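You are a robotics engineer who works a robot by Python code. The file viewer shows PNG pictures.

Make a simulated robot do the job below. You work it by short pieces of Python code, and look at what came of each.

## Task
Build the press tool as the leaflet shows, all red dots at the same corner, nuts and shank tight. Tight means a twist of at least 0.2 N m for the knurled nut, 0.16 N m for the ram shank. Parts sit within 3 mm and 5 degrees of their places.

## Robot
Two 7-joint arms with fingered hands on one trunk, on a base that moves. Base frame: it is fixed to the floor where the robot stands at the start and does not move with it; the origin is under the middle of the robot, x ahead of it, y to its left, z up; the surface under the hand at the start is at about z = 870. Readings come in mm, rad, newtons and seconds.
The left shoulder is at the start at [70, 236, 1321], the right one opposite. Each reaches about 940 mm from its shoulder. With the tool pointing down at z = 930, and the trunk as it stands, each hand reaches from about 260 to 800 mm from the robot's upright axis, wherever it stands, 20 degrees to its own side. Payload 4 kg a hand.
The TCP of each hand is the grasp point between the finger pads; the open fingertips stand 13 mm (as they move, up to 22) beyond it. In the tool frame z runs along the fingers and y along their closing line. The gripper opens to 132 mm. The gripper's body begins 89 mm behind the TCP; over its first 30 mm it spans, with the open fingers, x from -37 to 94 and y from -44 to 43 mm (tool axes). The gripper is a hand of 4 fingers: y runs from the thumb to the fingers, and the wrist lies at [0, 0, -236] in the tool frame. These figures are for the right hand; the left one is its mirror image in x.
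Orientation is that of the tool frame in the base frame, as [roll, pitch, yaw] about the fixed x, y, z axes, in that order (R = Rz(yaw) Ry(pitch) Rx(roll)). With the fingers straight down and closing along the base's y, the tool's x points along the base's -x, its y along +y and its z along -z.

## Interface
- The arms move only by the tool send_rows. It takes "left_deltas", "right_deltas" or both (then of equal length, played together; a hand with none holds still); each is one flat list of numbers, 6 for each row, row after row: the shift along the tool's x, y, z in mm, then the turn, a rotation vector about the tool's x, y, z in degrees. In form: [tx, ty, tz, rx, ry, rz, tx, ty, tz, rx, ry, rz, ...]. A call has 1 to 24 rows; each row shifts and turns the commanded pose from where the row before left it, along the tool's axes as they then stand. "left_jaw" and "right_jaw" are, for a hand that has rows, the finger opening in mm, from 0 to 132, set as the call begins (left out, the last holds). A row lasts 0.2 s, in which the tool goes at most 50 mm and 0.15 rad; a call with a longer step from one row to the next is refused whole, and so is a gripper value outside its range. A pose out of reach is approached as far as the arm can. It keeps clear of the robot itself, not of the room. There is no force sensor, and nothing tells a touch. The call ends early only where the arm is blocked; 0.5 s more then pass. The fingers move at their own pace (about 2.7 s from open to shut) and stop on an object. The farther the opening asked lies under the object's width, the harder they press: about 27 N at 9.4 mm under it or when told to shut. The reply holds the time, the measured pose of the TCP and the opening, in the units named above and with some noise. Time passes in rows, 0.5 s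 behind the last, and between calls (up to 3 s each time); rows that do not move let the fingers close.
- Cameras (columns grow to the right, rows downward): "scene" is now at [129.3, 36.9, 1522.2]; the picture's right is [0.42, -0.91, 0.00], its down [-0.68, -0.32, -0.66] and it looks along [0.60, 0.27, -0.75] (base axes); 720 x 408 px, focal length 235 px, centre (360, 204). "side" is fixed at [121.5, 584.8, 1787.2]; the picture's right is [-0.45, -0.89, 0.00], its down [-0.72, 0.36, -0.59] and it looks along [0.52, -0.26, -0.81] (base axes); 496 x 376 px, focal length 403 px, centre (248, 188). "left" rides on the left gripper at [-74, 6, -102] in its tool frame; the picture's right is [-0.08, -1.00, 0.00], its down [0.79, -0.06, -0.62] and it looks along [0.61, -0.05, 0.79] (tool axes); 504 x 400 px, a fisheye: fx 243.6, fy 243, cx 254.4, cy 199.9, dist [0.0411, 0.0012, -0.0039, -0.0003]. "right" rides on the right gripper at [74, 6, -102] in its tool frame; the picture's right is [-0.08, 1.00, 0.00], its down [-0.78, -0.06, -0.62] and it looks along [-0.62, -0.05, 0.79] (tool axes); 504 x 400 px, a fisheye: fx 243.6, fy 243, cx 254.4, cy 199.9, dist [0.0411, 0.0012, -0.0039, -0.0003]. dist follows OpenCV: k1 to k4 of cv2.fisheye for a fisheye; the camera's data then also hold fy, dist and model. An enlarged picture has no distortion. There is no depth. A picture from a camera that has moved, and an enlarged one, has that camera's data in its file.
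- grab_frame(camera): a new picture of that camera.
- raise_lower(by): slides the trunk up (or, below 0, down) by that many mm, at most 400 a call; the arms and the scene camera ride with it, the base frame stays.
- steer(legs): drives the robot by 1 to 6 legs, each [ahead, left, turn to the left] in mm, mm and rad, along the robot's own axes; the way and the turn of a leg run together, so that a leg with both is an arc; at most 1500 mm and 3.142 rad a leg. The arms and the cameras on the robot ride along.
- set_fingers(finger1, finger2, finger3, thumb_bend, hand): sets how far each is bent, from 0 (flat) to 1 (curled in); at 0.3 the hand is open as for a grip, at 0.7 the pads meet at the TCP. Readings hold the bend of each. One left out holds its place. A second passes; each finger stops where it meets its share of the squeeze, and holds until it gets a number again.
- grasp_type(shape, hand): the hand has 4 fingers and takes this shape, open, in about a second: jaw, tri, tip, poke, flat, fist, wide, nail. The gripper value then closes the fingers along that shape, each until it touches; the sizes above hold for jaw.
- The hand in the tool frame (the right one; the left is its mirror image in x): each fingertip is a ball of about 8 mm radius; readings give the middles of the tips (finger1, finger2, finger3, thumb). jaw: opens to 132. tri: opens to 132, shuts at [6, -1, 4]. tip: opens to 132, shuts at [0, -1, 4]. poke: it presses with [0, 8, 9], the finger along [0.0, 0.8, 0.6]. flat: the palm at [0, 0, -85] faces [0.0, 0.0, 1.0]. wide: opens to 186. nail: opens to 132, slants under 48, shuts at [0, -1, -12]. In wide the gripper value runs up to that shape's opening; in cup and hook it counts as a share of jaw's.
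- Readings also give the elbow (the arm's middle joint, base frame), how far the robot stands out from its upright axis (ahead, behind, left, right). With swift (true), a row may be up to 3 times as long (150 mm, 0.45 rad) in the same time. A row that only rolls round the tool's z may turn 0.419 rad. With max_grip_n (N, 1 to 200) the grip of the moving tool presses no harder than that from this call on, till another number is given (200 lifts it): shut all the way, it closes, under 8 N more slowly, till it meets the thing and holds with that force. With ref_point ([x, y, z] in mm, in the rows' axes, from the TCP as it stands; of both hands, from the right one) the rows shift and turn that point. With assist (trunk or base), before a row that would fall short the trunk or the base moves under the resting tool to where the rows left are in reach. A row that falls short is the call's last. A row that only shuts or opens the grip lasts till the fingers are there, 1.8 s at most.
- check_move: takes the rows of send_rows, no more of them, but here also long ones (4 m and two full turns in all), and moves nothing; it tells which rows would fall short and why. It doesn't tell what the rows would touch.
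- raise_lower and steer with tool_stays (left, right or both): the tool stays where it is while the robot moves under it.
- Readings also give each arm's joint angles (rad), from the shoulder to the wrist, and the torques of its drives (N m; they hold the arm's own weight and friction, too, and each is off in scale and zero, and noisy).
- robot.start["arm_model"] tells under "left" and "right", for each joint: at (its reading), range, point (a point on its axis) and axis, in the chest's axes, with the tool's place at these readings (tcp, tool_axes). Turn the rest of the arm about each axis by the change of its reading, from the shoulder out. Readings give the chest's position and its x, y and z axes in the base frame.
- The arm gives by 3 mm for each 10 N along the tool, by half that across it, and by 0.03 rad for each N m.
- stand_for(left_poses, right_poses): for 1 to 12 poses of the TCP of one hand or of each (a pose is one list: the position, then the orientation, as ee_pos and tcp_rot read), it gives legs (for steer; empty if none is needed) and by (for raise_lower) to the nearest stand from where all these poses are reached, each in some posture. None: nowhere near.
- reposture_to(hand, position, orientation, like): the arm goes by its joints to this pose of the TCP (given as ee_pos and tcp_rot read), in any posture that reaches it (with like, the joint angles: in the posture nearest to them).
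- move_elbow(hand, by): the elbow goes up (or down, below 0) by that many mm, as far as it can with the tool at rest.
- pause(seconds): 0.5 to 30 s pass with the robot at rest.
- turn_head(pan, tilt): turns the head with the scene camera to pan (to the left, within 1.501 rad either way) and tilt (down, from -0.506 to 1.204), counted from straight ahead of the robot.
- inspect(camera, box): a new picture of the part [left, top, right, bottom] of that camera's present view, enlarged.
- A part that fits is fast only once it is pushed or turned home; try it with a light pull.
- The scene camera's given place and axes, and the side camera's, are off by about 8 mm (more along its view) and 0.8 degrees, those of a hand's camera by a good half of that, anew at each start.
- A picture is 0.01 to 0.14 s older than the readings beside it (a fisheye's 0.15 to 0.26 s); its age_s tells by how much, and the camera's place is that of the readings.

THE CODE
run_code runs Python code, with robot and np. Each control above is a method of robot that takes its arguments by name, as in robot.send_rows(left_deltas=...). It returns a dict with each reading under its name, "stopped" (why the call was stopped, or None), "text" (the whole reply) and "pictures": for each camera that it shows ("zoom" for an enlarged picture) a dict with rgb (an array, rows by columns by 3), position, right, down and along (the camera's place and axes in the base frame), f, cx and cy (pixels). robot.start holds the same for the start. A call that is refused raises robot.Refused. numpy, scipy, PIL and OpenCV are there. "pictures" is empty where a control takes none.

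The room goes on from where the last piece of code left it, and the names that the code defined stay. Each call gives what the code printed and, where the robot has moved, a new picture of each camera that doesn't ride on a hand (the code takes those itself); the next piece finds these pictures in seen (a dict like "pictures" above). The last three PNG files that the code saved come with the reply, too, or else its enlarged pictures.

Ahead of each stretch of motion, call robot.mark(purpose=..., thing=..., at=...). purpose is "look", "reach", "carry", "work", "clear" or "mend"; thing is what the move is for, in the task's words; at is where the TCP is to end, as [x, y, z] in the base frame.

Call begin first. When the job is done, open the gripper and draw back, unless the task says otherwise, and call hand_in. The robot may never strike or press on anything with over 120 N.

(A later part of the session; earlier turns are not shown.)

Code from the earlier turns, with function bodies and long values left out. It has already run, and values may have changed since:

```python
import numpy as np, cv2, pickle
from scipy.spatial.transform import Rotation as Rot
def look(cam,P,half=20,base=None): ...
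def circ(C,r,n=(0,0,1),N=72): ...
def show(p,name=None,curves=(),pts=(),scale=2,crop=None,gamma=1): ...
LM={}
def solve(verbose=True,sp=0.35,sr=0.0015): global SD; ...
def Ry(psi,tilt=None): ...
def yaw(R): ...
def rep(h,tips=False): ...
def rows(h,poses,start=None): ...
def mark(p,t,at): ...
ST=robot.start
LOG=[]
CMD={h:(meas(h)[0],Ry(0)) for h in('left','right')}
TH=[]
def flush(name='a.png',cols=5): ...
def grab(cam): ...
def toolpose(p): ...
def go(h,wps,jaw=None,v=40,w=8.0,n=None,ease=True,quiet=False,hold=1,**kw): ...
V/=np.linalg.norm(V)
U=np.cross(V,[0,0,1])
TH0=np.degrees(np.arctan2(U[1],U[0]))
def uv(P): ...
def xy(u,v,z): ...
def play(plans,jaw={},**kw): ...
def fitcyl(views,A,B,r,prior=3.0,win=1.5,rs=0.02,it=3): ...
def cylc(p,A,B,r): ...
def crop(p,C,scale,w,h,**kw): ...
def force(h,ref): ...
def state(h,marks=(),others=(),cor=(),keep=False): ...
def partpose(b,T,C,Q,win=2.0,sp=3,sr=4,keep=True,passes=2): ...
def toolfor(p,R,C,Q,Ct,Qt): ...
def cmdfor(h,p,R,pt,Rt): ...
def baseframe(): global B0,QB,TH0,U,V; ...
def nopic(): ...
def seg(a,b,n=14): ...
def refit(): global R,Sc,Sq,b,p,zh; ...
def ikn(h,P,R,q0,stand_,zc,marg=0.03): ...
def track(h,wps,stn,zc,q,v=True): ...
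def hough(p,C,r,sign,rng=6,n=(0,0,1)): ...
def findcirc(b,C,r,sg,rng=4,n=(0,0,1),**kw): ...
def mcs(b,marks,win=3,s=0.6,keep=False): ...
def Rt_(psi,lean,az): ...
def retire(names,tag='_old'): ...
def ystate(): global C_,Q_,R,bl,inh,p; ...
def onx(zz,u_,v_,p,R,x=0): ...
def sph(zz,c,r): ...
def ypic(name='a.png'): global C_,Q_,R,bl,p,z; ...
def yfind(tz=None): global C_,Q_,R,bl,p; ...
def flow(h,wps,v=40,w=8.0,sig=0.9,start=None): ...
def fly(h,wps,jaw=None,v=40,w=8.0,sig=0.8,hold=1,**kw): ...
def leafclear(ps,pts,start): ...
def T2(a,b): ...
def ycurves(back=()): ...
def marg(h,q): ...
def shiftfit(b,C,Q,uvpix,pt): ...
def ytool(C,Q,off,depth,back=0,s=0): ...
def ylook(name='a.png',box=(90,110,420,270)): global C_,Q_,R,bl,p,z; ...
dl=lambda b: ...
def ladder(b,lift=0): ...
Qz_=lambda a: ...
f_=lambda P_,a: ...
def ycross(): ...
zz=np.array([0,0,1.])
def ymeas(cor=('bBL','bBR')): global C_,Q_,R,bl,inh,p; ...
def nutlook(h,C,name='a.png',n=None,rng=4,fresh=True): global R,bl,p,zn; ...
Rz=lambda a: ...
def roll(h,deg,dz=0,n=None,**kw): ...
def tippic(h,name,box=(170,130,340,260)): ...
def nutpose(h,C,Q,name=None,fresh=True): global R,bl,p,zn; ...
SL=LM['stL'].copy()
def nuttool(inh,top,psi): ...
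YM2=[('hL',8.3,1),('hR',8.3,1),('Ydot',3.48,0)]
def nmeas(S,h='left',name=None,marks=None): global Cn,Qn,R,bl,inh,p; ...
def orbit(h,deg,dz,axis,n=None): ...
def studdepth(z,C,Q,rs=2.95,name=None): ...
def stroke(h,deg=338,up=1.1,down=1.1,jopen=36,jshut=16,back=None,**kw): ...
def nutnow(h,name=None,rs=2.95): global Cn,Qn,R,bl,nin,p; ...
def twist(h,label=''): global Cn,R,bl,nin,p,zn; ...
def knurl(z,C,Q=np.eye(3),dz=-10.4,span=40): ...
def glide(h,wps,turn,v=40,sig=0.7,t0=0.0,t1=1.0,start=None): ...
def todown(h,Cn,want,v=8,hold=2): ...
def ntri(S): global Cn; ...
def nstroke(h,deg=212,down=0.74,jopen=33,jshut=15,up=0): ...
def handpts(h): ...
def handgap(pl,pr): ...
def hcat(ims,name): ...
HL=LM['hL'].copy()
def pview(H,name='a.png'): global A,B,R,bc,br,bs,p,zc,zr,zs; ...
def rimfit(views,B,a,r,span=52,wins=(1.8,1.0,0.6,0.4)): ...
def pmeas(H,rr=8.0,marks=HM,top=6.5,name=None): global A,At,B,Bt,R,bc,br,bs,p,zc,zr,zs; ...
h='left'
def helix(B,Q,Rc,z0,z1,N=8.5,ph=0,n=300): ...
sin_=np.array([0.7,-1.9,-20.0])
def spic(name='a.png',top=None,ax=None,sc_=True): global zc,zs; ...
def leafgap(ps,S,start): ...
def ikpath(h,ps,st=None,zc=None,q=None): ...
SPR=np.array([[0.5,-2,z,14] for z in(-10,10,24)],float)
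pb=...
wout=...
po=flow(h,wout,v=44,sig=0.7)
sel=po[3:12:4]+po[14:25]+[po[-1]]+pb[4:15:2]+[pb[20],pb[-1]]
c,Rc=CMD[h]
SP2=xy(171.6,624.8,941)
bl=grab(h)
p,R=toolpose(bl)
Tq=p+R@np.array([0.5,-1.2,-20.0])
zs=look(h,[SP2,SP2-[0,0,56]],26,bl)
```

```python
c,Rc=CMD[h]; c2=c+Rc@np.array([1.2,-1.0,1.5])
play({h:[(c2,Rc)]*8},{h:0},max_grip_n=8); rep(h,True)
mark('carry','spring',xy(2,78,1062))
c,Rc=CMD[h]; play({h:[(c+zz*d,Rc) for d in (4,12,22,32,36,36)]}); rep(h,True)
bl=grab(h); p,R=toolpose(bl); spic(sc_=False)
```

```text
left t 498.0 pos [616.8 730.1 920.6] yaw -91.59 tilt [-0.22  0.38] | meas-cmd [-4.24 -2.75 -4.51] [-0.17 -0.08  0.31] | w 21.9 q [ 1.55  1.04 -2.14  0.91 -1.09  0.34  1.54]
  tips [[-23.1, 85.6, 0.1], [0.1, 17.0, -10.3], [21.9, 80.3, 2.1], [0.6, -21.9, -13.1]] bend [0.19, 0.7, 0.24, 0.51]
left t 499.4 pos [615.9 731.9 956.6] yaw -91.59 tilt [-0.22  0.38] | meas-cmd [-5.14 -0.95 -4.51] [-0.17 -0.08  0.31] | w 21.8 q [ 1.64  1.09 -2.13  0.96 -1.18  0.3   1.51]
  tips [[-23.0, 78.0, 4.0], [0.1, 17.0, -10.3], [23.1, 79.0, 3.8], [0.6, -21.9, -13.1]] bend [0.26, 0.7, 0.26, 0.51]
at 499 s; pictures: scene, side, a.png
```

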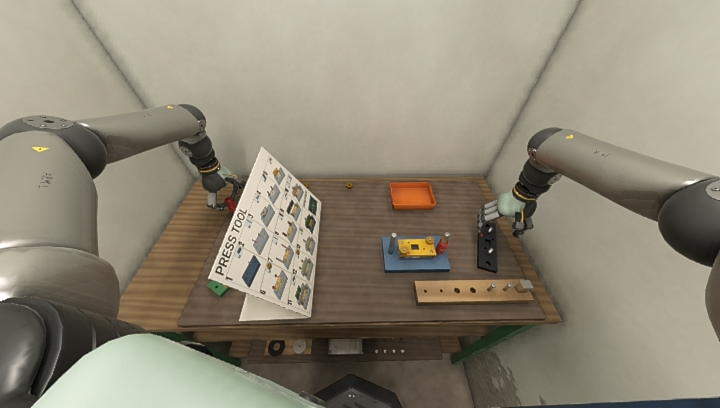

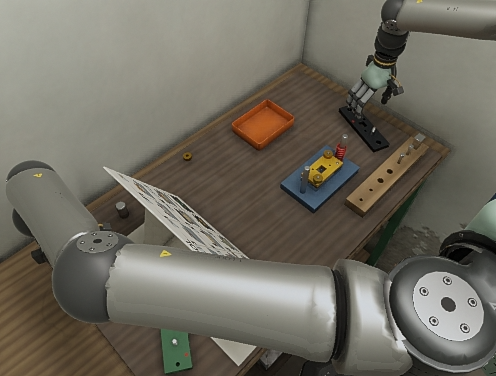

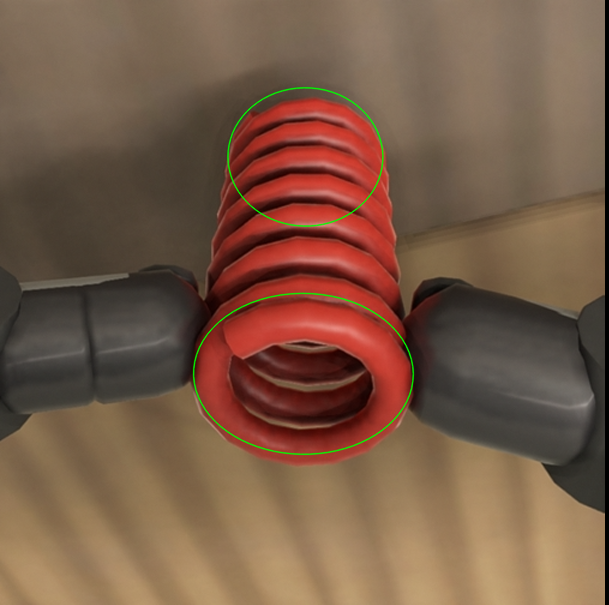

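```python
pb=flow(h,[(xy(174,620,1060),None,32),(xy(175,570,1150),None),(xy(172,512,1220),None),(xy(165,425,1224),None),(xy(110,270,1152),None),(xy(2.5,78.5,1072),None)],v=38.5,sig=0.7)
print(len(pb),leafgap(pb,np.r_[handpts(h),SPR],CMD[h]))
assert len(pb)<=24
play({h:pb}); rep(h,True)
b,p,R=state(h,[],cor=('bFL','bBL','bFR','bBR'),keep=True); bl=b
show(bl,'b.png',scale=2,curves=[circ(LM['pL'],6.45),circ(LM['pR'],6.45)]); spic(); TH.clear()
```

```text
24 [86, 75, 60, 51, 48, 49, 38, 26, 27, 36, 32, 38, 57, 79, 100, 121, 141, 162, 182, 202, 222, 243, 260, 270]
left t 505.2 pos [ 622.3  158.3 1065.1] yaw -91.59 tilt [0.07 0.38] | meas-cmd [-3.11 -1.6  -6.9 ] [ 0.11 -0.08  0.31] | w 21.3 q [ 1.93  0.26 -2.05  1.63 -1.17  0.33  2.94]
  tips [[-23.0, 78.0, 4.0], [0.1, 17.0, -10.3], [23.1, 79.0, 3.8], [0.6, -21.9, -13.1]] bend [0.26, 0.7, 0.26, 0.51]
left 
left bFL(-1.1,0.5) bBL(-1.4,0.3)
true [ 623.27  157.88 1065.41] uv [  -0.16   77.24 1065.41] true-read [ 0.97 -0.42  0.31] rot [-0.19 -0.06  0.06] cam [-69.04   3.02 -94.18]
at 505 s; pictures: scene, side, b.png, a.png
```

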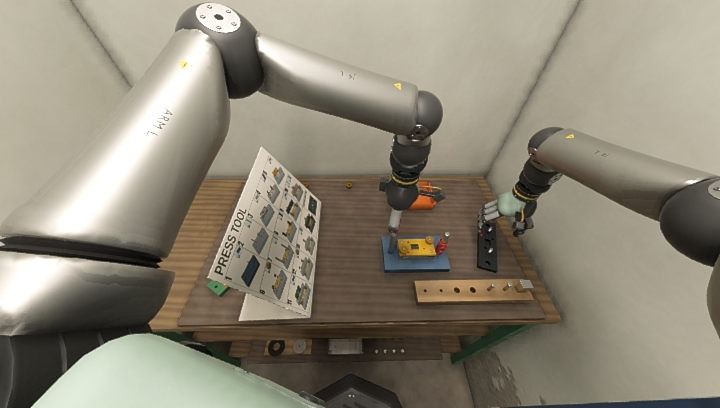

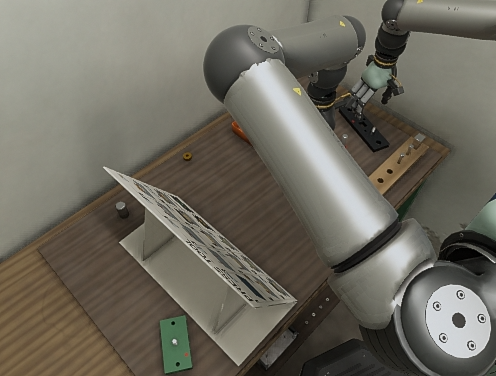

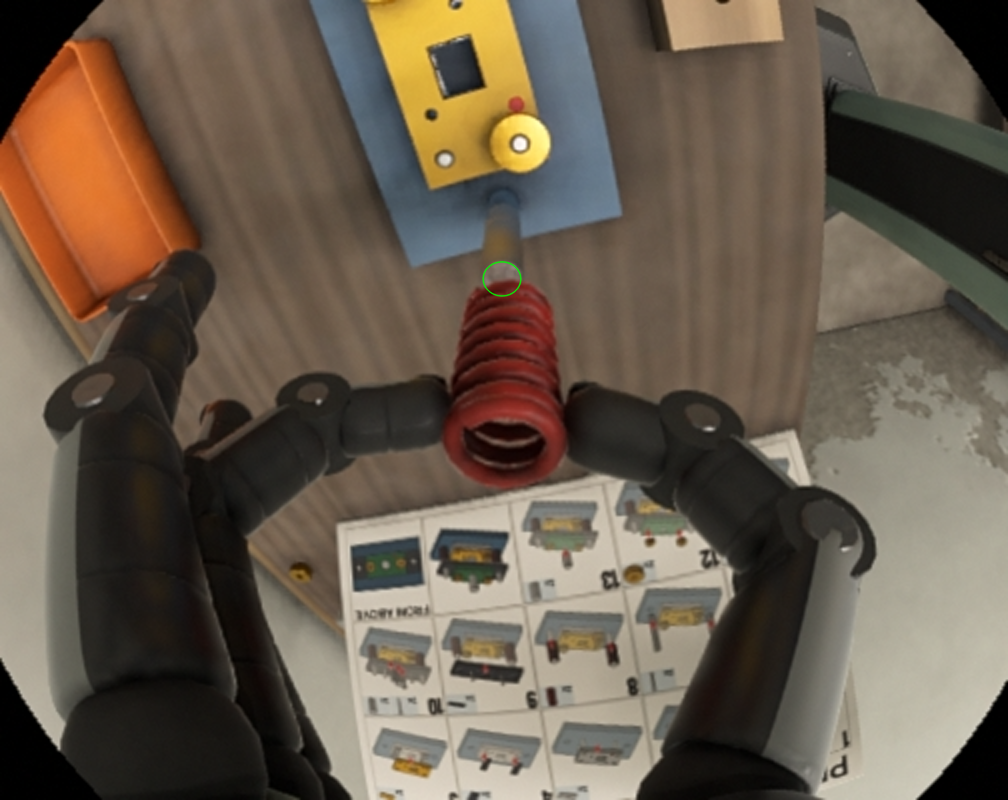

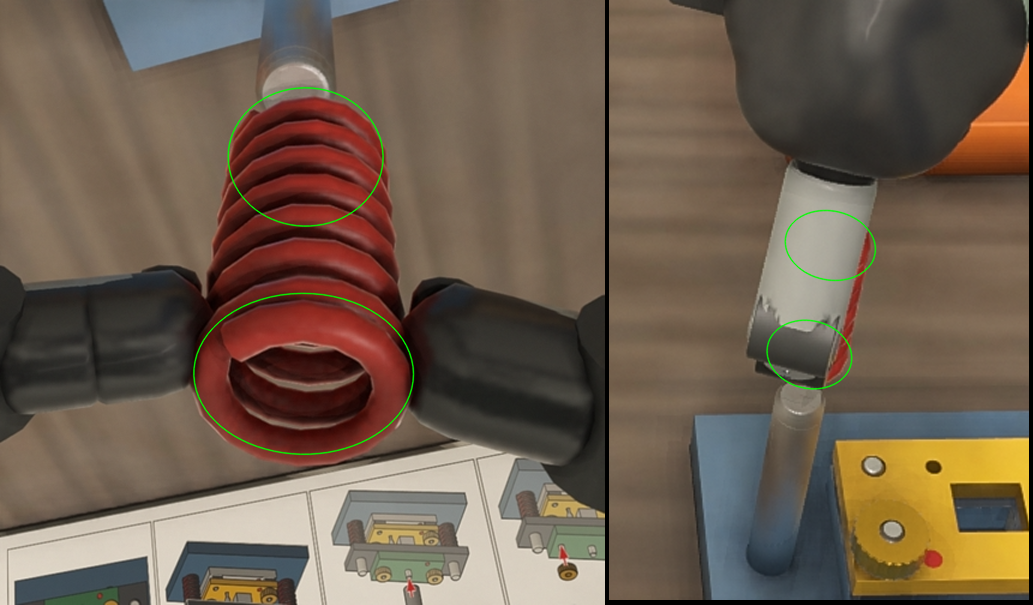

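```python
print(uv(SL),uv(LM['stL']),uv(LM['Ydot']),uv(LM['dhL']),YM2)
mcs(bl,[('Ydot',3.4,0),('stL',2.95,-1)]); solve(False); p,R=toolpose(bl); print(uv(p))
T=p+R@(sin_+[1,0,0]); B=T+R[:,2]*54
zs=look(h,[T,B],26,bl); zp=look(h,[LM['pL'],HL],14,bl); zc=look('scene',[T,B,HL],20)
A1,B1=fitcyl([(zs,0.35,0.92),(zc,0.2,0.9,(1,))],T,B,13.15,prior=1.5,rs=0.1); print('spring',uv(A1),uv(B1),R.T@(A1-p),R.T@(B1-p))
A2,B2=fitcyl([(zp,0.1,0.95)],LM['pL'],HL,8,prior=1.0,rs=0.3); print('pillar (hand)',uv(A2),uv(B2))
A3,B3=fitcyl([(zc,0.1,0.95)],LM['pL'],HL,8,prior=1.0,rs=0.3); print('pillar (scene)',uv(A3),uv(B3))
hcat([show(zs,None,scale=1.3,curves=[circ(A1,13.1),circ(B1,13.1),circ(LM['pL'],6.45)]),crop(zc,B,2,500,800,curves=cylc(zc,A1,B1,13.15)+cylc(zc,LM['pL'],HL,8)+[circ(LM['pL'],6.45)])],'a.png')
```

```text
[-17.01  43.02 951.46] [-17.02  43.01 951.47] [-19.96  27.69 936.24] [ 17.    43.06 906.27] [('hL', 8.3, 1), ('hR', 8.3, 1), ('Ydot', 3.48, 0)]
left Ydot(0.3,0.3) stL(0.0,0.2)
[  -0.29   77.01 1065.67]
cyl r 13.30 res [-0.1  1.  -0.1  1.  -0.1 -0.9] score [0.82 0.78 0.96]
spring [  -0.54   80.46 1085.67] [  -1.79   80.45 1031.67] [  3.12  -1.5  -20.  ] [ 2.79 -2.38 34.  ]
cyl r 7.95 res [-0.  0. -0.  0.] score [0.96 0.94]
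pillar (hand) [  -0.11   78.   1005.47] [ -0.08  78.09 906.27]
cyl r 8.02 res [ 0.2 -0.2  0.2 -0.2] score [0.82 0.92]
pillar (scene) [  -0.11   77.95 1005.47] [  0.04  78.16 906.27]
at 505 s; pictures: a.png
```

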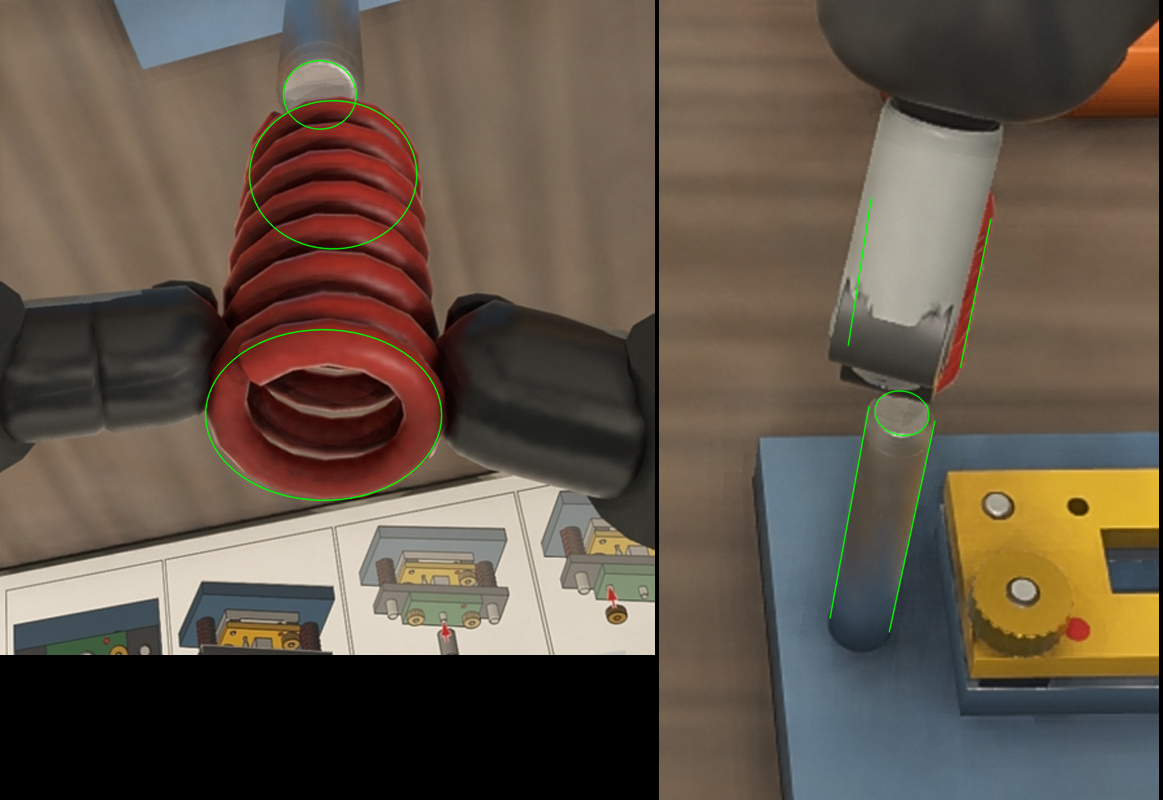

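```python
c,Rc=CMD[h]; ref=LOG[-1]
S0=xy(-1.45,80.2,1030); S1=xy(-0.1,77.95,1030)
mark('carry','spring',xy(1,76,943))
def sp(k,f):
    D=Rz(-12*f); pt=S0+(S1-S0)*min(1,f*1.5)+D@(p-S0); return (c+(pt-p)-zz*k,D@Rc)
play({h:[sp(5,.5),sp(12,1),sp(18,1),sp(22,1),sp(27,1),sp(33,1),sp(40,1),sp(42,1),sp(42,1)]}); rep(h,True); print(force(h,ref))
b,p,R=state(h,[('Ydot',3.48,0),('stL',2.95,-1)],cor=('bFL','bBL')); bl=b; sin_=np.array([2.6,-1.8,-20]); spic()
```

```text
left t 507.4 pos [ 625.1  157.7 1026.2] yaw -103.68 tilt [0.14 0.59] | meas-cmd [-1.69 -0.1  -3.8 ] [0.09 0.13 0.22] | w 21.3 q [ 1.85  0.24 -2.06  1.59 -1.15  0.27  2.72]
  tips [[-23.0, 78.0, 4.0], [0.1, 17.0, -10.3], [23.1, 79.0, 3.8], [0.6, -21.9, -13.1]] bend [0.26, 0.7, 0.26, 0.51]
[-1.21  0.42  2.31]
left Ydot(0.1,1.5) stL(-0.2,1.6)
left bFL(-0.7,1.9) bBL(0.3,2.2)
true [ 625.24  156.42 1024.92] uv [   1.26   75.24 1024.92] true-read [ 0.14 -1.28 -1.28] rot [-0.17 -0.1   0.08] cam [-69.07   2.97 -94.14]
at 507 s; pictures: scene, side, a.png
```

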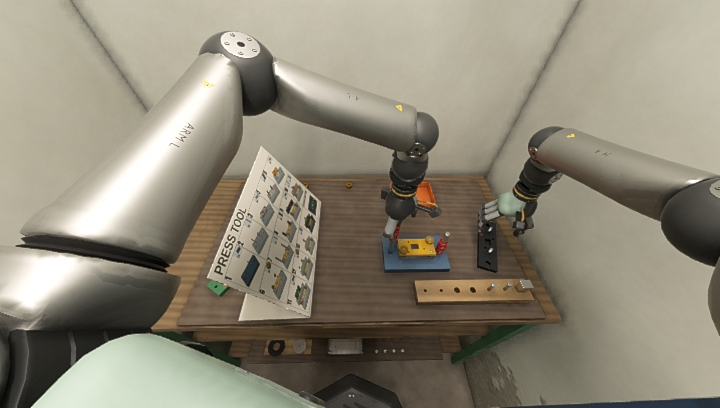

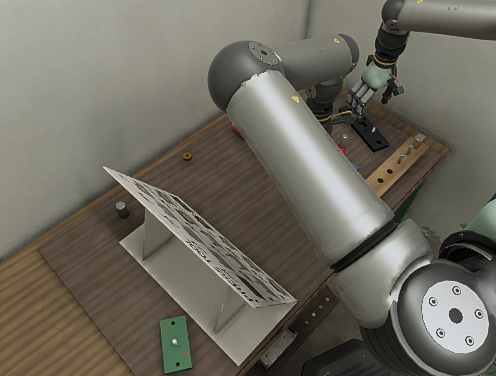

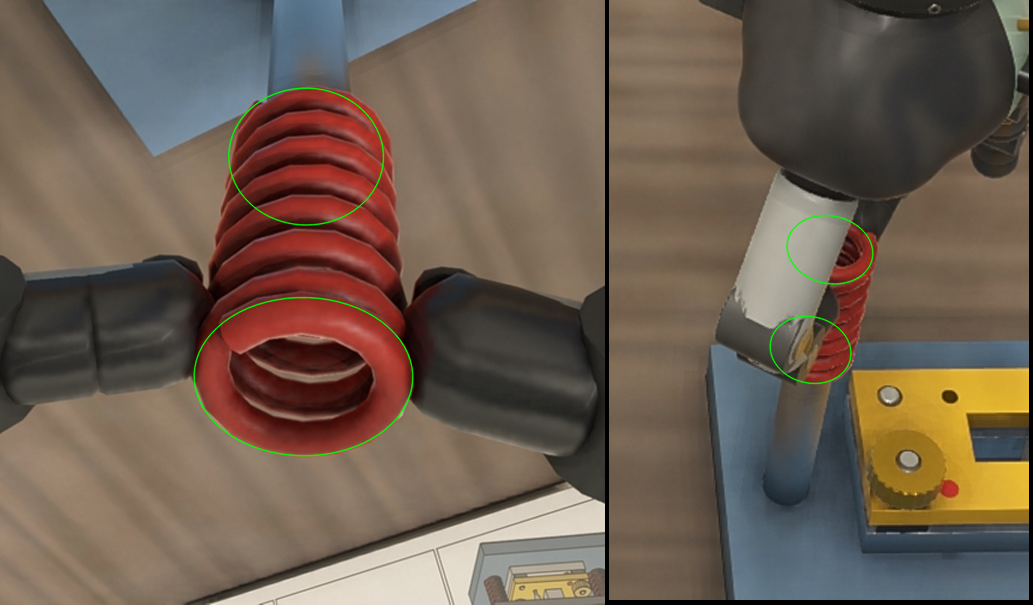

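```python
c,Rc=CMD[h]; ref=LOG[-1]
play({h:[(c-zz*k,Rc) for k in (8,22,38,54,68,77,81,82.3,82.3)]}); rep(h,True); print(force(h,ref))
b,p,R=state(h,[('Ydot',3.48,0),('stL',2.95,-1)],cor=('bFL','bBL')); bl=b; spic()
print(uv(LM['g1']),uv(LM['g2']),uv(LM['gdot']),uv(LM['gs']),uv(LM['gc1']),uv(LM['gc2']))
```

```text
left t 509.2 pos [625.7 155.1 942.8] yaw -103.63 tilt [0.09 0.6 ] | meas-cmd [-1.09 -2.7  -4.9 ] [0.04 0.14 0.28] | w 21.3 q [ 1.69  0.19 -2.13  1.49 -1.05  0.16  2.68]
  tips [[-23.0, 78.0, 4.0], [0.1, 17.3, -12.0], [23.1, 79.0, 3.8], [0.0, -22.9, -11.8]] bend [0.26, 0.71, 0.26, 0.51]
[-1.01 -0.07 -0.88]
left Ydot(0.3,-1.1) stL(0.2,-1.3)
left bFL(0.2,-1.3) ~bBL(-2.0,-2.7)
true [625.53 156.16 943.02] uv [  1.45  74.91 943.02] true-read [-0.17  1.06  0.22] rot [-0.12 -0.11 -0.06] cam [-68.97   2.91 -94.18]
[-102.99  592.71  900.14] [-30.06 546.67 900.12] [-100.94  567.84  900.15] [-66.29 570.   913.  ] [-98.13 622.75 900.13] [-128.2   575.24  900.14]
at 509 s; pictures: scene, side, a.png
```

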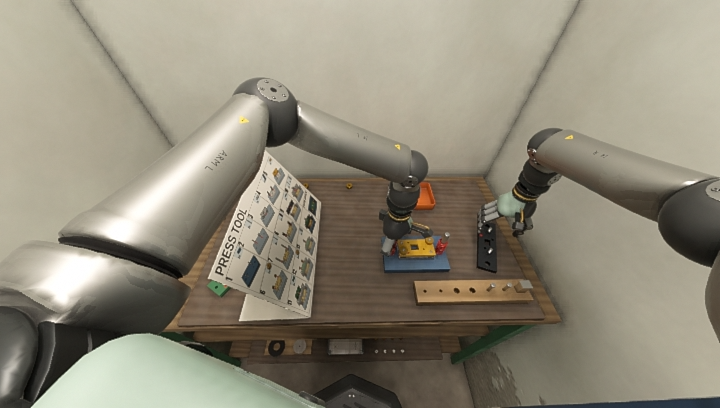

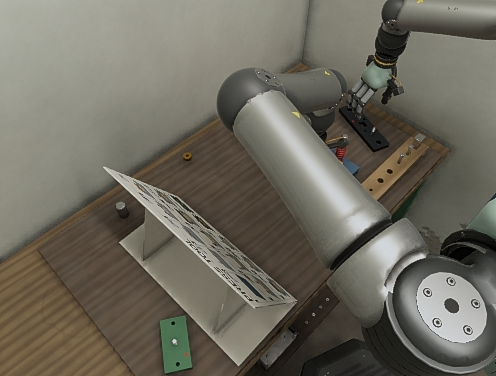

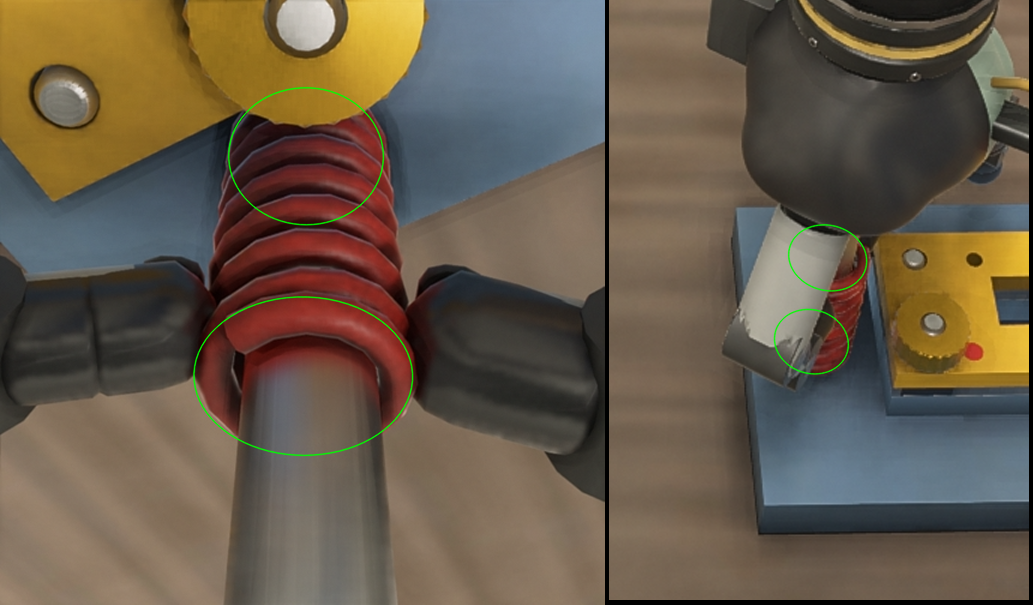

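```python
KM=[('khN',8.4,0),('kpN',4.3,1),('kpF',4.3,1),('kdot',3.46,0),('ksN',2.97,-1),('ksF',2.97,-1),('khF',8.4,0)]
br,pr_,Rr=state('right',KM,others=[('side',KM)],keep=True); flush('b.png',7)
KC=(LM['khN']+LM['khF'])/2; ky=LM['khF']-LM['khN']; ky[2]=0; print('holes',np.linalg.norm(ky)); ky/=np.linalg.norm(ky); KQ=np.stack([np.cross(ky,zz),ky,zz],1)
print(uv(KC),np.degrees(np.arctan2(ky@V,ky@U)),{n:((LM[n]-KC)@KQ).round(2).tolist() for n in LM if n[0]=='k'})
show(br,'a.png',scale=2,gamma=0.7,pts=[LM[n] for n in LM if n[0]=='k'])
```

```text
right kpN(0.7,0.7) kpF(1.0,0.5) kdot(1.0,0.7) ksN(0.3,0.6) ksF(1.1,0.5) khF(1.3,0.5)
side khN(-0.0,-0.1) kpN(-0.2,0.0) kpF(-0.1,-0.1) kdot(-0.1,-0.2) ~ksN(-3.3,3.6) ~ksF(3.2,-2.2) ~khF(-0.0,-0.0)
true [ 759.07 -145.35  977.13] uv [  34.73 -253.17  977.13] true-read [-0.43 -0.45 -0.77] rot [-0.07  0.1   0.15] cam [ 63.6    1.49 -87.73]
holes 156.36112063419873
[  33.71 -252.82  898.44] -20.443069798371596 {'kFL': [-28.4, 96.31, 0.0], 'kFR': [27.78, 97.01, 0.0], 'kNL': [-28.07, -96.89, 0.0], 'kNR': [27.6, -97.07, 0.0], 'kdot': [-20.03, 28.09, 0.02], 'khF': [-0.0, 78.18, -0.01], 'khN': [0.0, -78.18, 0.01], 'kpF': [16.54, 22.08, 0.01], 'kpN': [-7.53, -22.02, -0.01], 'ksF': [-0.07, 43.42, 30.73], 'ksN': [-0.08, -42.97, 30.79]}
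at 509 s; pictures: b.png, a.png
```

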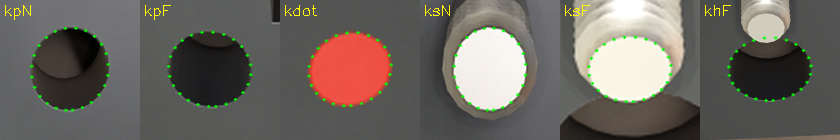

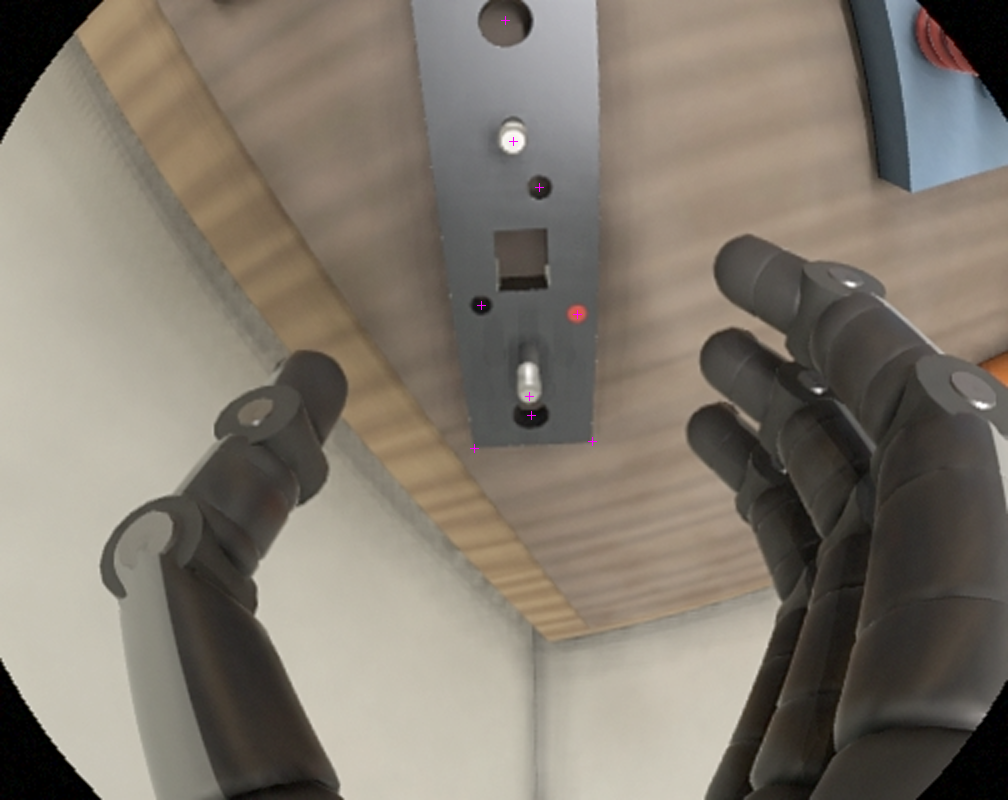

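```python
h='left'; c,Rc=CMD[h]
ps=glide(h,[(c+zz*100,26),(xy(15,140,1085),36),(xy(25,215,1090),36)],-138,t0=0.4)
print(len(ps),leafgap(ps,handpts(h),CMD[h])[-3:],[uv(a).round().tolist() for a,_ in ps],[round(yaw(Q)-TH0) for _,Q in ps])
mark('clear','spring',ps[-1][0])
play({h:[(c,Rc)]*3+ps},{h:36},max_grip_n=200,swift=True); rep(h,True)
h='right'; p,R=pr_,Rr
Rt=Ry(TH0-20.44); pt=KC+Rt@np.array([0,1.0,0]); pt[2]=903.0
mark('reach','punch holder',np.r_[pt[:2],898])
pc,Rn=cmdfor(h,p,R,pt,Rt)
go(h,[(np.r_[pc[:2],950],Rn,18),(pc,Rn,16)],jaw=74,hold=2)
br,p,R=state('right',KM); print(R.T@(KC-p),np.degrees(Rot.from_matrix(R@Rt.T).as_rotvec()))
show(br,'a.png',scale=2,gamma=0.7,pts=[LM[n] for n in LM if n[0]=='k'])
```

```text
11 [185, 165, 152] [[3.0, 76.0, 951.0], [3.0, 76.0, 966.0], [3.0, 76.0, 990.0], [3.0, 76.0, 1015.0], [4.0, 79.0, 1039.0], [7.0, 97.0, 1059.0], [12.0, 125.0, 1075.0], [17.0, 157.0, 1085.0], [22.0, 190.0, 1088.0], [24.0, 211.0, 1090.0], [25.0, 215.0, 1090.0]] [-122, -122, -122, -122, -135, -155, -176, -197, 142, 121, 100]
left t 513.7 pos [ 601.9  295.2 1086.4] yaw 118.47 tilt [0.05 0.39] | meas-cmd [-2.49 -1.44 -3.6 ] [-0.   -0.07  0.37] | w 36.0 q [ 2.09  0.59 -2.2   1.89 -1.14  0.31  0.2 ]
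  tips [[-22.8, 103.2, -12.4], [-0.7, 26.7, -11.2], [23.7, 103.3, -12.0], [0.6, -27.7, -11.2]] bend [0.01, 0.64, 0.01, 0.46]
right t 516.1 pos [ 758.  -144.9  901.8] yaw -2.44 tilt [ 0.31 -0.19] | meas-cmd [ 0.72 -0.51  0.93] [-0.08 -0.13  0.21] | w 74.3 q [ 1.49  0.18 -2.22  0.63 -1.06  0.46  0.6 ]
  tips [[23.8, 44.8, 4.5], [-0.4, 45.9, 5.1], [-22.7, 45.9, 5.6], [-0.3, -45.9, 4.3]] bend [0.47, 0.47, 0.47, 0.48]
right kpN(-1.0,-0.5) kpF(-1.3,-0.3) kdot(-1.2,-0.6) ksN(-0.9,-0.5) ksF(-1.4,-0.5) ~khF(-1.6,-0.5)
true [ 758.76 -144.45  902.2 ] uv [  34.71 -252.22  902.2 ] true-read [0.76 0.45 0.4 ] rot [-0.02  0.05  0.03] cam [ 63.56   1.51 -87.75]
[ 0.74 -0.93  3.76] [ 0.3  -0.13 -0.07]
at 516 s; pictures: scene, side, a.png
```

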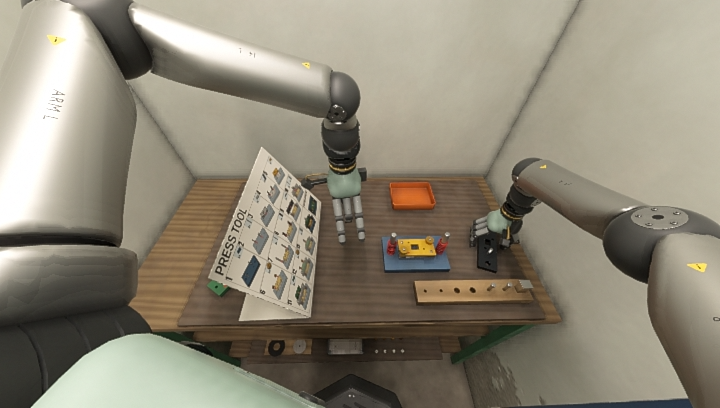

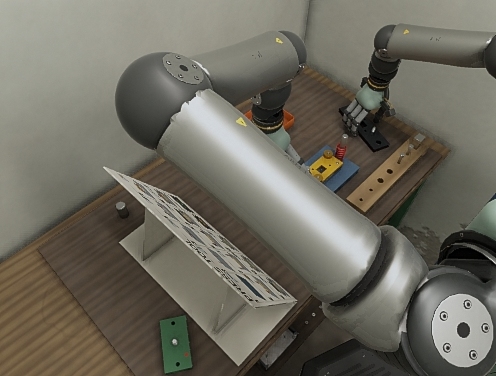

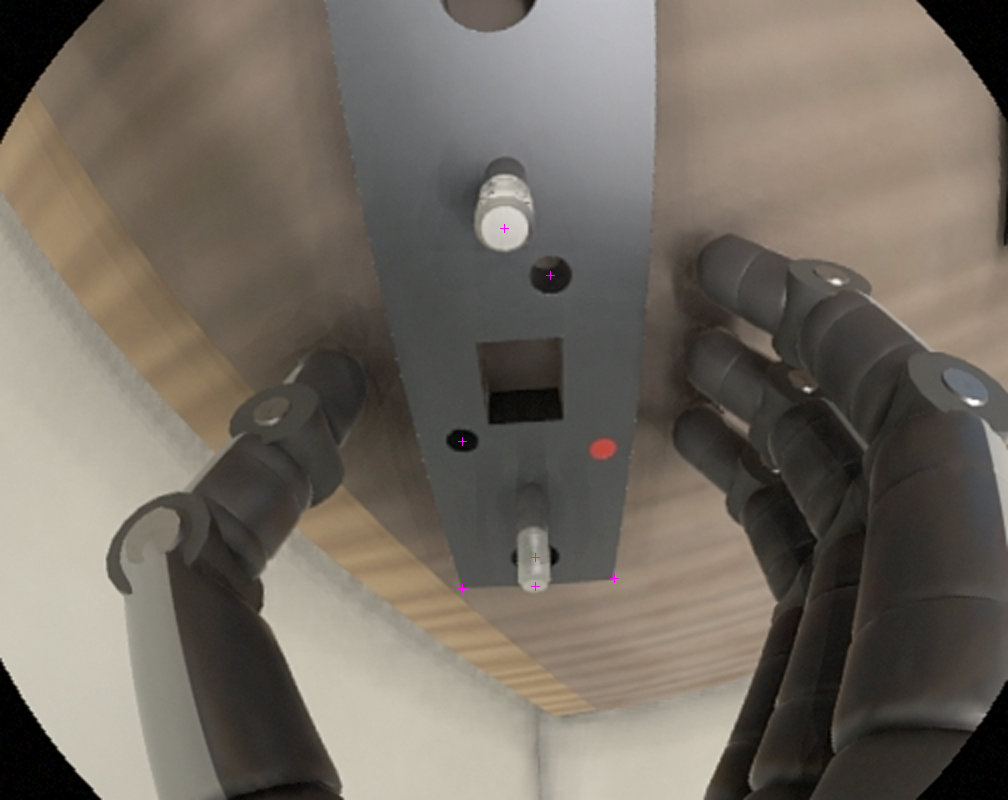

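```python
c,Rc=CMD[h]; c2=c-zz*4.4+Rc[:,0]*0.6; ref=LOG[-1]
play({h:[(c2,Rc)]*2}); print(force(h,ref))
play({h:[CMD[h]]*4},{h:0},max_grip_n=200); rep(h,True); print(force(h,ref)); refK=LOG[-1]
KT={n:(((LM[n]-KC)@KQ),r,sg) for n,r,sg in KM}
br=grab(h); p,R=toolpose(br); Ck,Qk=partpose(br,{n:KT[n] for n in ('kpN','kpF','kdot','ksN','ksF')},KC,KQ); TH.clear()
print('in tool',R.T@(Ck-p),np.degrees(Rot.from_matrix(Qk@KQ.T).as_rotvec()))
show(br,'a.png',scale=2,gamma=0.7)
```

```text
[ 1.57 -0.2  -1.51]
right t 518.8 pos [ 758.6 -146.   897.4] yaw -2.50 tilt [ 0.48 -0.25] | meas-cmd [ 1.92 -1.63  0.93] [ 0.09 -0.2   0.16] | w 50.7 q [ 1.47  0.18 -2.22  0.62 -1.05  0.47  0.6 ]
  tips [[22.5, 33.6, 5.2], [-0.2, 34.4, 5.4], [-22.9, 34.4, 4.7], [0.3, -34.5, 2.7]] bend [0.54, 0.54, 0.54, 0.55]
[ 0.22 -1.26  0.78]
part [('kpN', 4.36, 0.02), ('kpF', 4.29, 0.01), ('kdot', 3.48, 0.0), ('ksN', 2.97, 0.01), ('ksF', 2.97, 0.01)] sd [0.12 0.03 0.15] [0.09 0.12 0.05]
in tool [ 0.06  0.09 -1.46] [ 0.03 -0.01  0.  ]
at 519 s; pictures: scene, side, a.png
```

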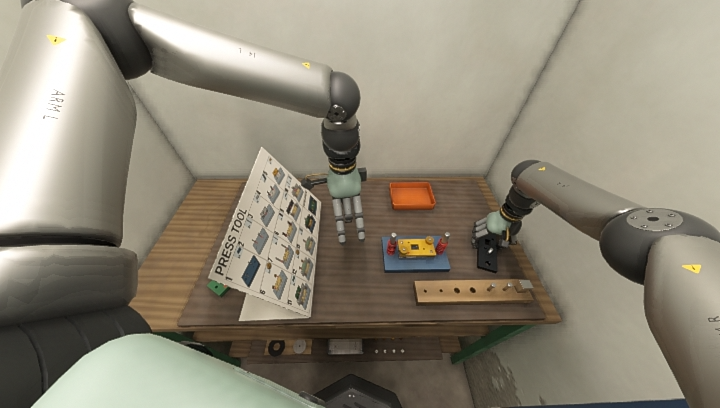

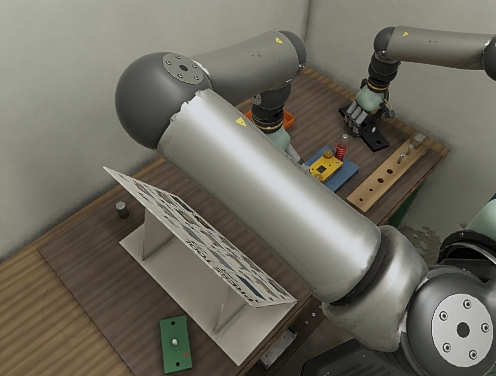

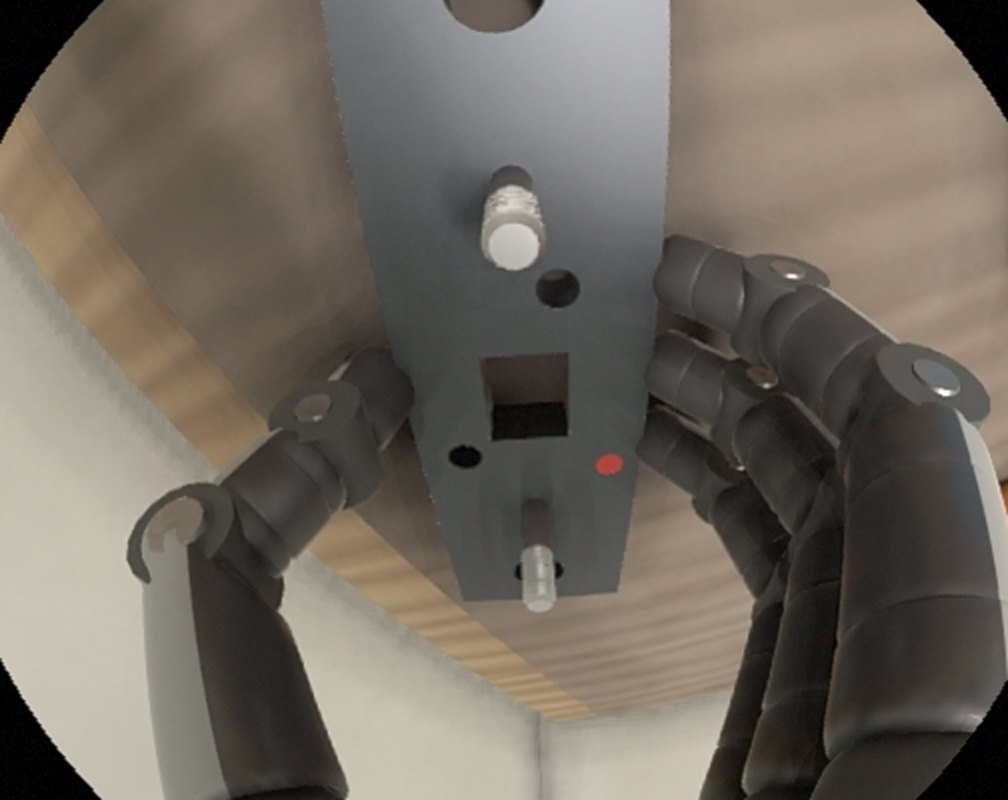

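```python
mark('carry','punch holder',xy(0,0,1030))
kin=R.T@(Ck-p); kinQ=R.T@Qk
c,Rc=CMD[h]; play({h:[(c+zz*d,Rc) for d in (2,6,11,15,15,15)]}); rep(h,True); print(force(h,refK))
KS={n:KT[n] for n in ('kpN','kpF','kdot','ksN','ksF')}
def kmeas(marks=(),cor=(),**kw):
    global br,p,R,Ck,Qk,kin,kinQ
    br,p,R=state('right',marks,cor=cor,**kw); Ck,Qk=partpose(br,KS,p+R@kin,R@kinQ); TH.clear()
    k2=R.T@(Ck-p); print('in tool',k2,'turn in grip',np.degrees(Rot.from_matrix(R.T@Qk@kinQ.T).as_rotvec()),'uv',uv(Ck)); kin=k2; kinQ=R.T@Qk
kmeas(); show(br,'a.png',scale=2,gamma=0.7)
```

```text
right t 520.2 pos [ 759.5 -143.5  913.1] yaw -2.50 tilt [0.38 0.04] | meas-cmd [2.82 0.87 1.63] [-0.01  0.09  0.16] | w 50.7 q [ 1.51  0.2  -2.2   0.67 -1.08  0.44  0.6 ]
  tips [[22.5, 33.6, 5.2], [-0.2, 34.4, 5.4], [-22.9, 34.4, 4.7], [0.3, -34.5, 2.7]] bend [0.55, 0.54, 0.54, 0.55]
[0.56 1.85 9.81]
right 
true [ 759.5 -143.5  913.1] uv [  35.71 -251.54  913.1 ] true-read [0. 0. 0.] rot [-0.02 -0.16  0.14] cam [ 63.56   1.51 -87.75]
part [('kpN', 4.34, 0.01), ('kpF', 4.29, 0.01), ('kdot', 3.48, 0.01), ('ksN', 2.97, 0.01), ('ksF', 2.98, 0.01)] sd [0.12 0.03 0.15] [0.09 0.12 0.05]
in tool [ 0.06 -0.01 -0.96] turn in grip [ 0.14  0.03 -0.  ] uv [  35.65 -251.54  914.06]
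at 520 s; pictures: scene, side, a.png
```

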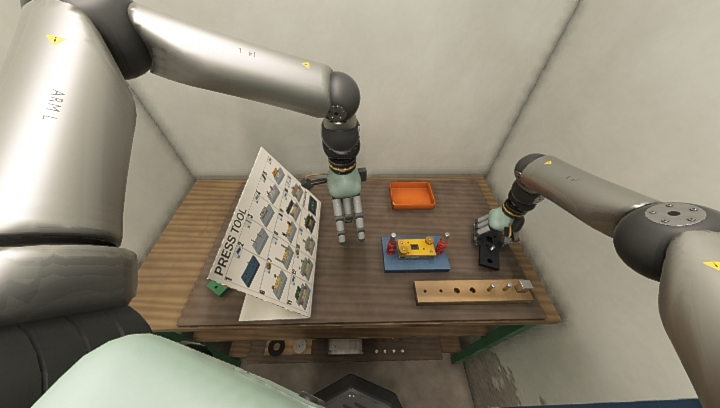

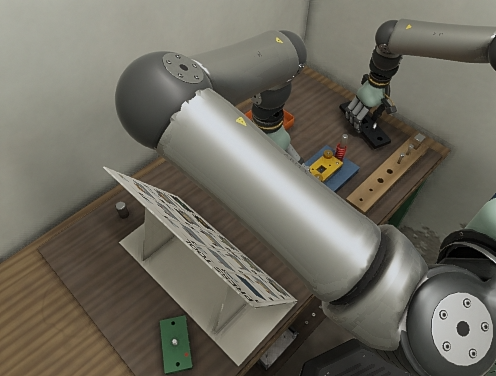

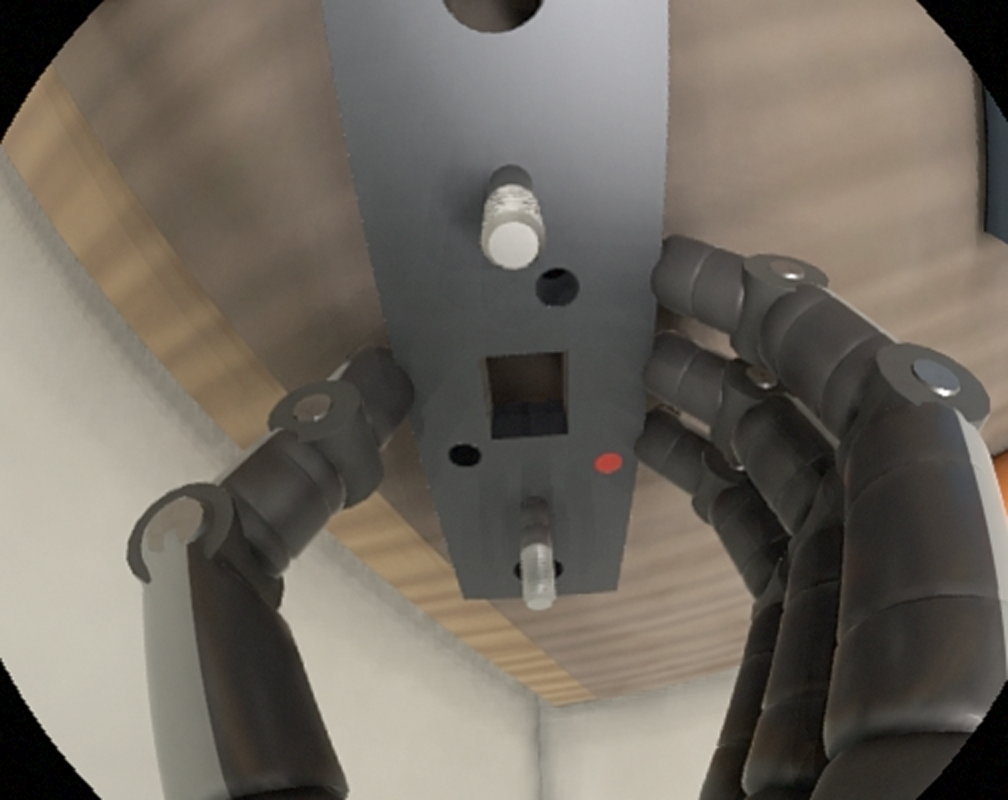

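```python
c,Rc=CMD[h]; play({h:[(c+zz*d,Rc) for d in (4,11,19,26,30,30,30)]}); rep(h,True); print(force(h,refK)); kmeas(); nopic()
```

```text
right t 521.6 pos [ 758.4 -146.2  943. ] yaw -2.50 tilt [ 0.37 -0.07] | meas-cmd [ 1.72 -1.83  1.53] [-0.02 -0.02  0.16] | w 50.7 q [ 1.57  0.24 -2.17  0.75 -1.13  0.42  0.61]
  tips [[22.5, 33.6, 5.2], [-0.2, 34.4, 5.4], [-22.9, 34.4, 4.7], [0.3, -34.5, 2.7]] bend [0.55, 0.54, 0.54, 0.55]
[0.19 1.94 9.85]
right 
true [ 758.4 -146.2  943. ] uv [  33.83 -253.77  943.  ] true-read [0. 0. 0.] rot [-0.09  0.01  0.08] cam [ 63.56   1.51 -87.75]
part [('kpN', 4.36, 0.01), ('kpF', 4.29, 0.02), ('kdot', 3.48, 0.0), ('ksN', 2.97, 0.01), ('ksF', 2.98, 0.01)] sd [0.12 0.03 0.15] [0.09 0.12 0.05]
in tool [ 0.08  0.   -0.96] turn in grip [-0.01 -0.01  0.02] uv [  33.75 -253.74  943.95]
at 522 s; pictures: scene, side, n.png
```

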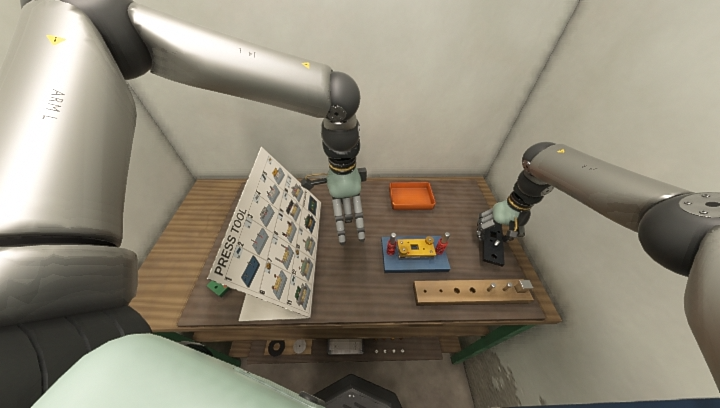

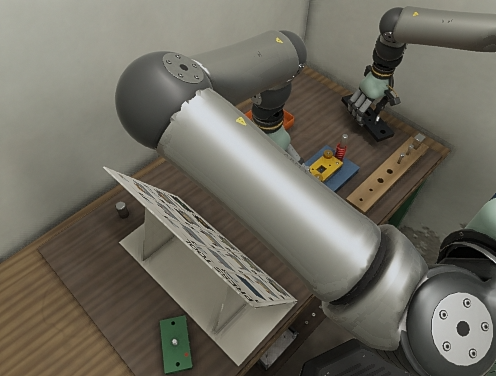

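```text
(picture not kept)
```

```python
pt,Rt=toolfor(p,R,Ck,Qk,xy(0,0,1036),QB); pc,Rn=cmdfor(h,p,R,pt,Rt); c,Rc=CMD[h]
def slerp(Ra,Rb,f): return Rot.from_rotvec(f*Rot.from_matrix(Rb@Ra.T).as_rotvec()).as_matrix()@Ra
ps=flow(h,[(xy(33,-240,1010),slerp(Rc,Rn,.2),24),(xy(20,-160,1048),slerp(Rc,Rn,.52),26),(pc,Rn,26)],w=7.5,sig=0.9)
print(len(ps),[(uv(a).round().tolist(),round(yaw(Q)-TH0)) for a,Q in ps]); print(handgap([CMD['left']],ps)[-3:])
play({h:ps+[ps[-1]]*2}); rep(h,True)
br=grab(h); show(br,'a.png',scale=2,gamma=0.7,curves=[circ(LM['pL'],6.45),circ(LM['pR'],6.45)]); bl=grab('left'); show(bl,'b.png',scale=2,gamma=0.7,curves=[circ(LM['pL'],6.45),circ(LM['pR'],6.45)])
```

```text
18 [([33.0, -251.0, 944.0], -20), ([33.0, -249.0, 955.0], -16), ([33.0, -246.0, 975.0], -10), ([33.0, -240.0, 996.0], -2), ([31.0, -230.0, 1012.0], 5), ([29.0, -215.0, 1022.0], 12), ([26.0, -198.0, 1030.0], 20), ([24.0, -182.0, 1038.0], 27), ([21.0, -164.0, 1044.0], 35), ([18.0, -144.0, 1046.0], 42), ([15.0, -122.0, 1045.0], 49), ([12.0, -99.0, 1043.0], 57), ([9.0, -76.0, 1041.0], 64), ([6.0, -54.0, 1039.0], 71), ([3.0, -31.0, 1037.0], 79), ([1.0, -11.0, 1035.0], 85), ([-1.0, -0.0, 1034.0], 89), ([-1.0, 2.0, 1034.0], 90)]
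[110, 101, 99]
right t 525.7 pos [ 646.5   87.8 1032.9] yaw 107.81 tilt [-0.22  0.32] | meas-cmd [ 0.83  1.38 -0.62] [-0.15 -0.29 -0.04] | w 50.3 q [ 1.92  0.03 -2.2   1.42 -1.    0.43 -0.52]
  tips [[22.5, 33.6, 5.2], [-0.2, 34.4, 5.4], [-22.9, 34.4, 4.7], [0.3, -34.5, 2.7]] bend [0.55, 0.54, 0.54, 0.55]
at 526 s; pictures: scene, side, a.png, b.png
```

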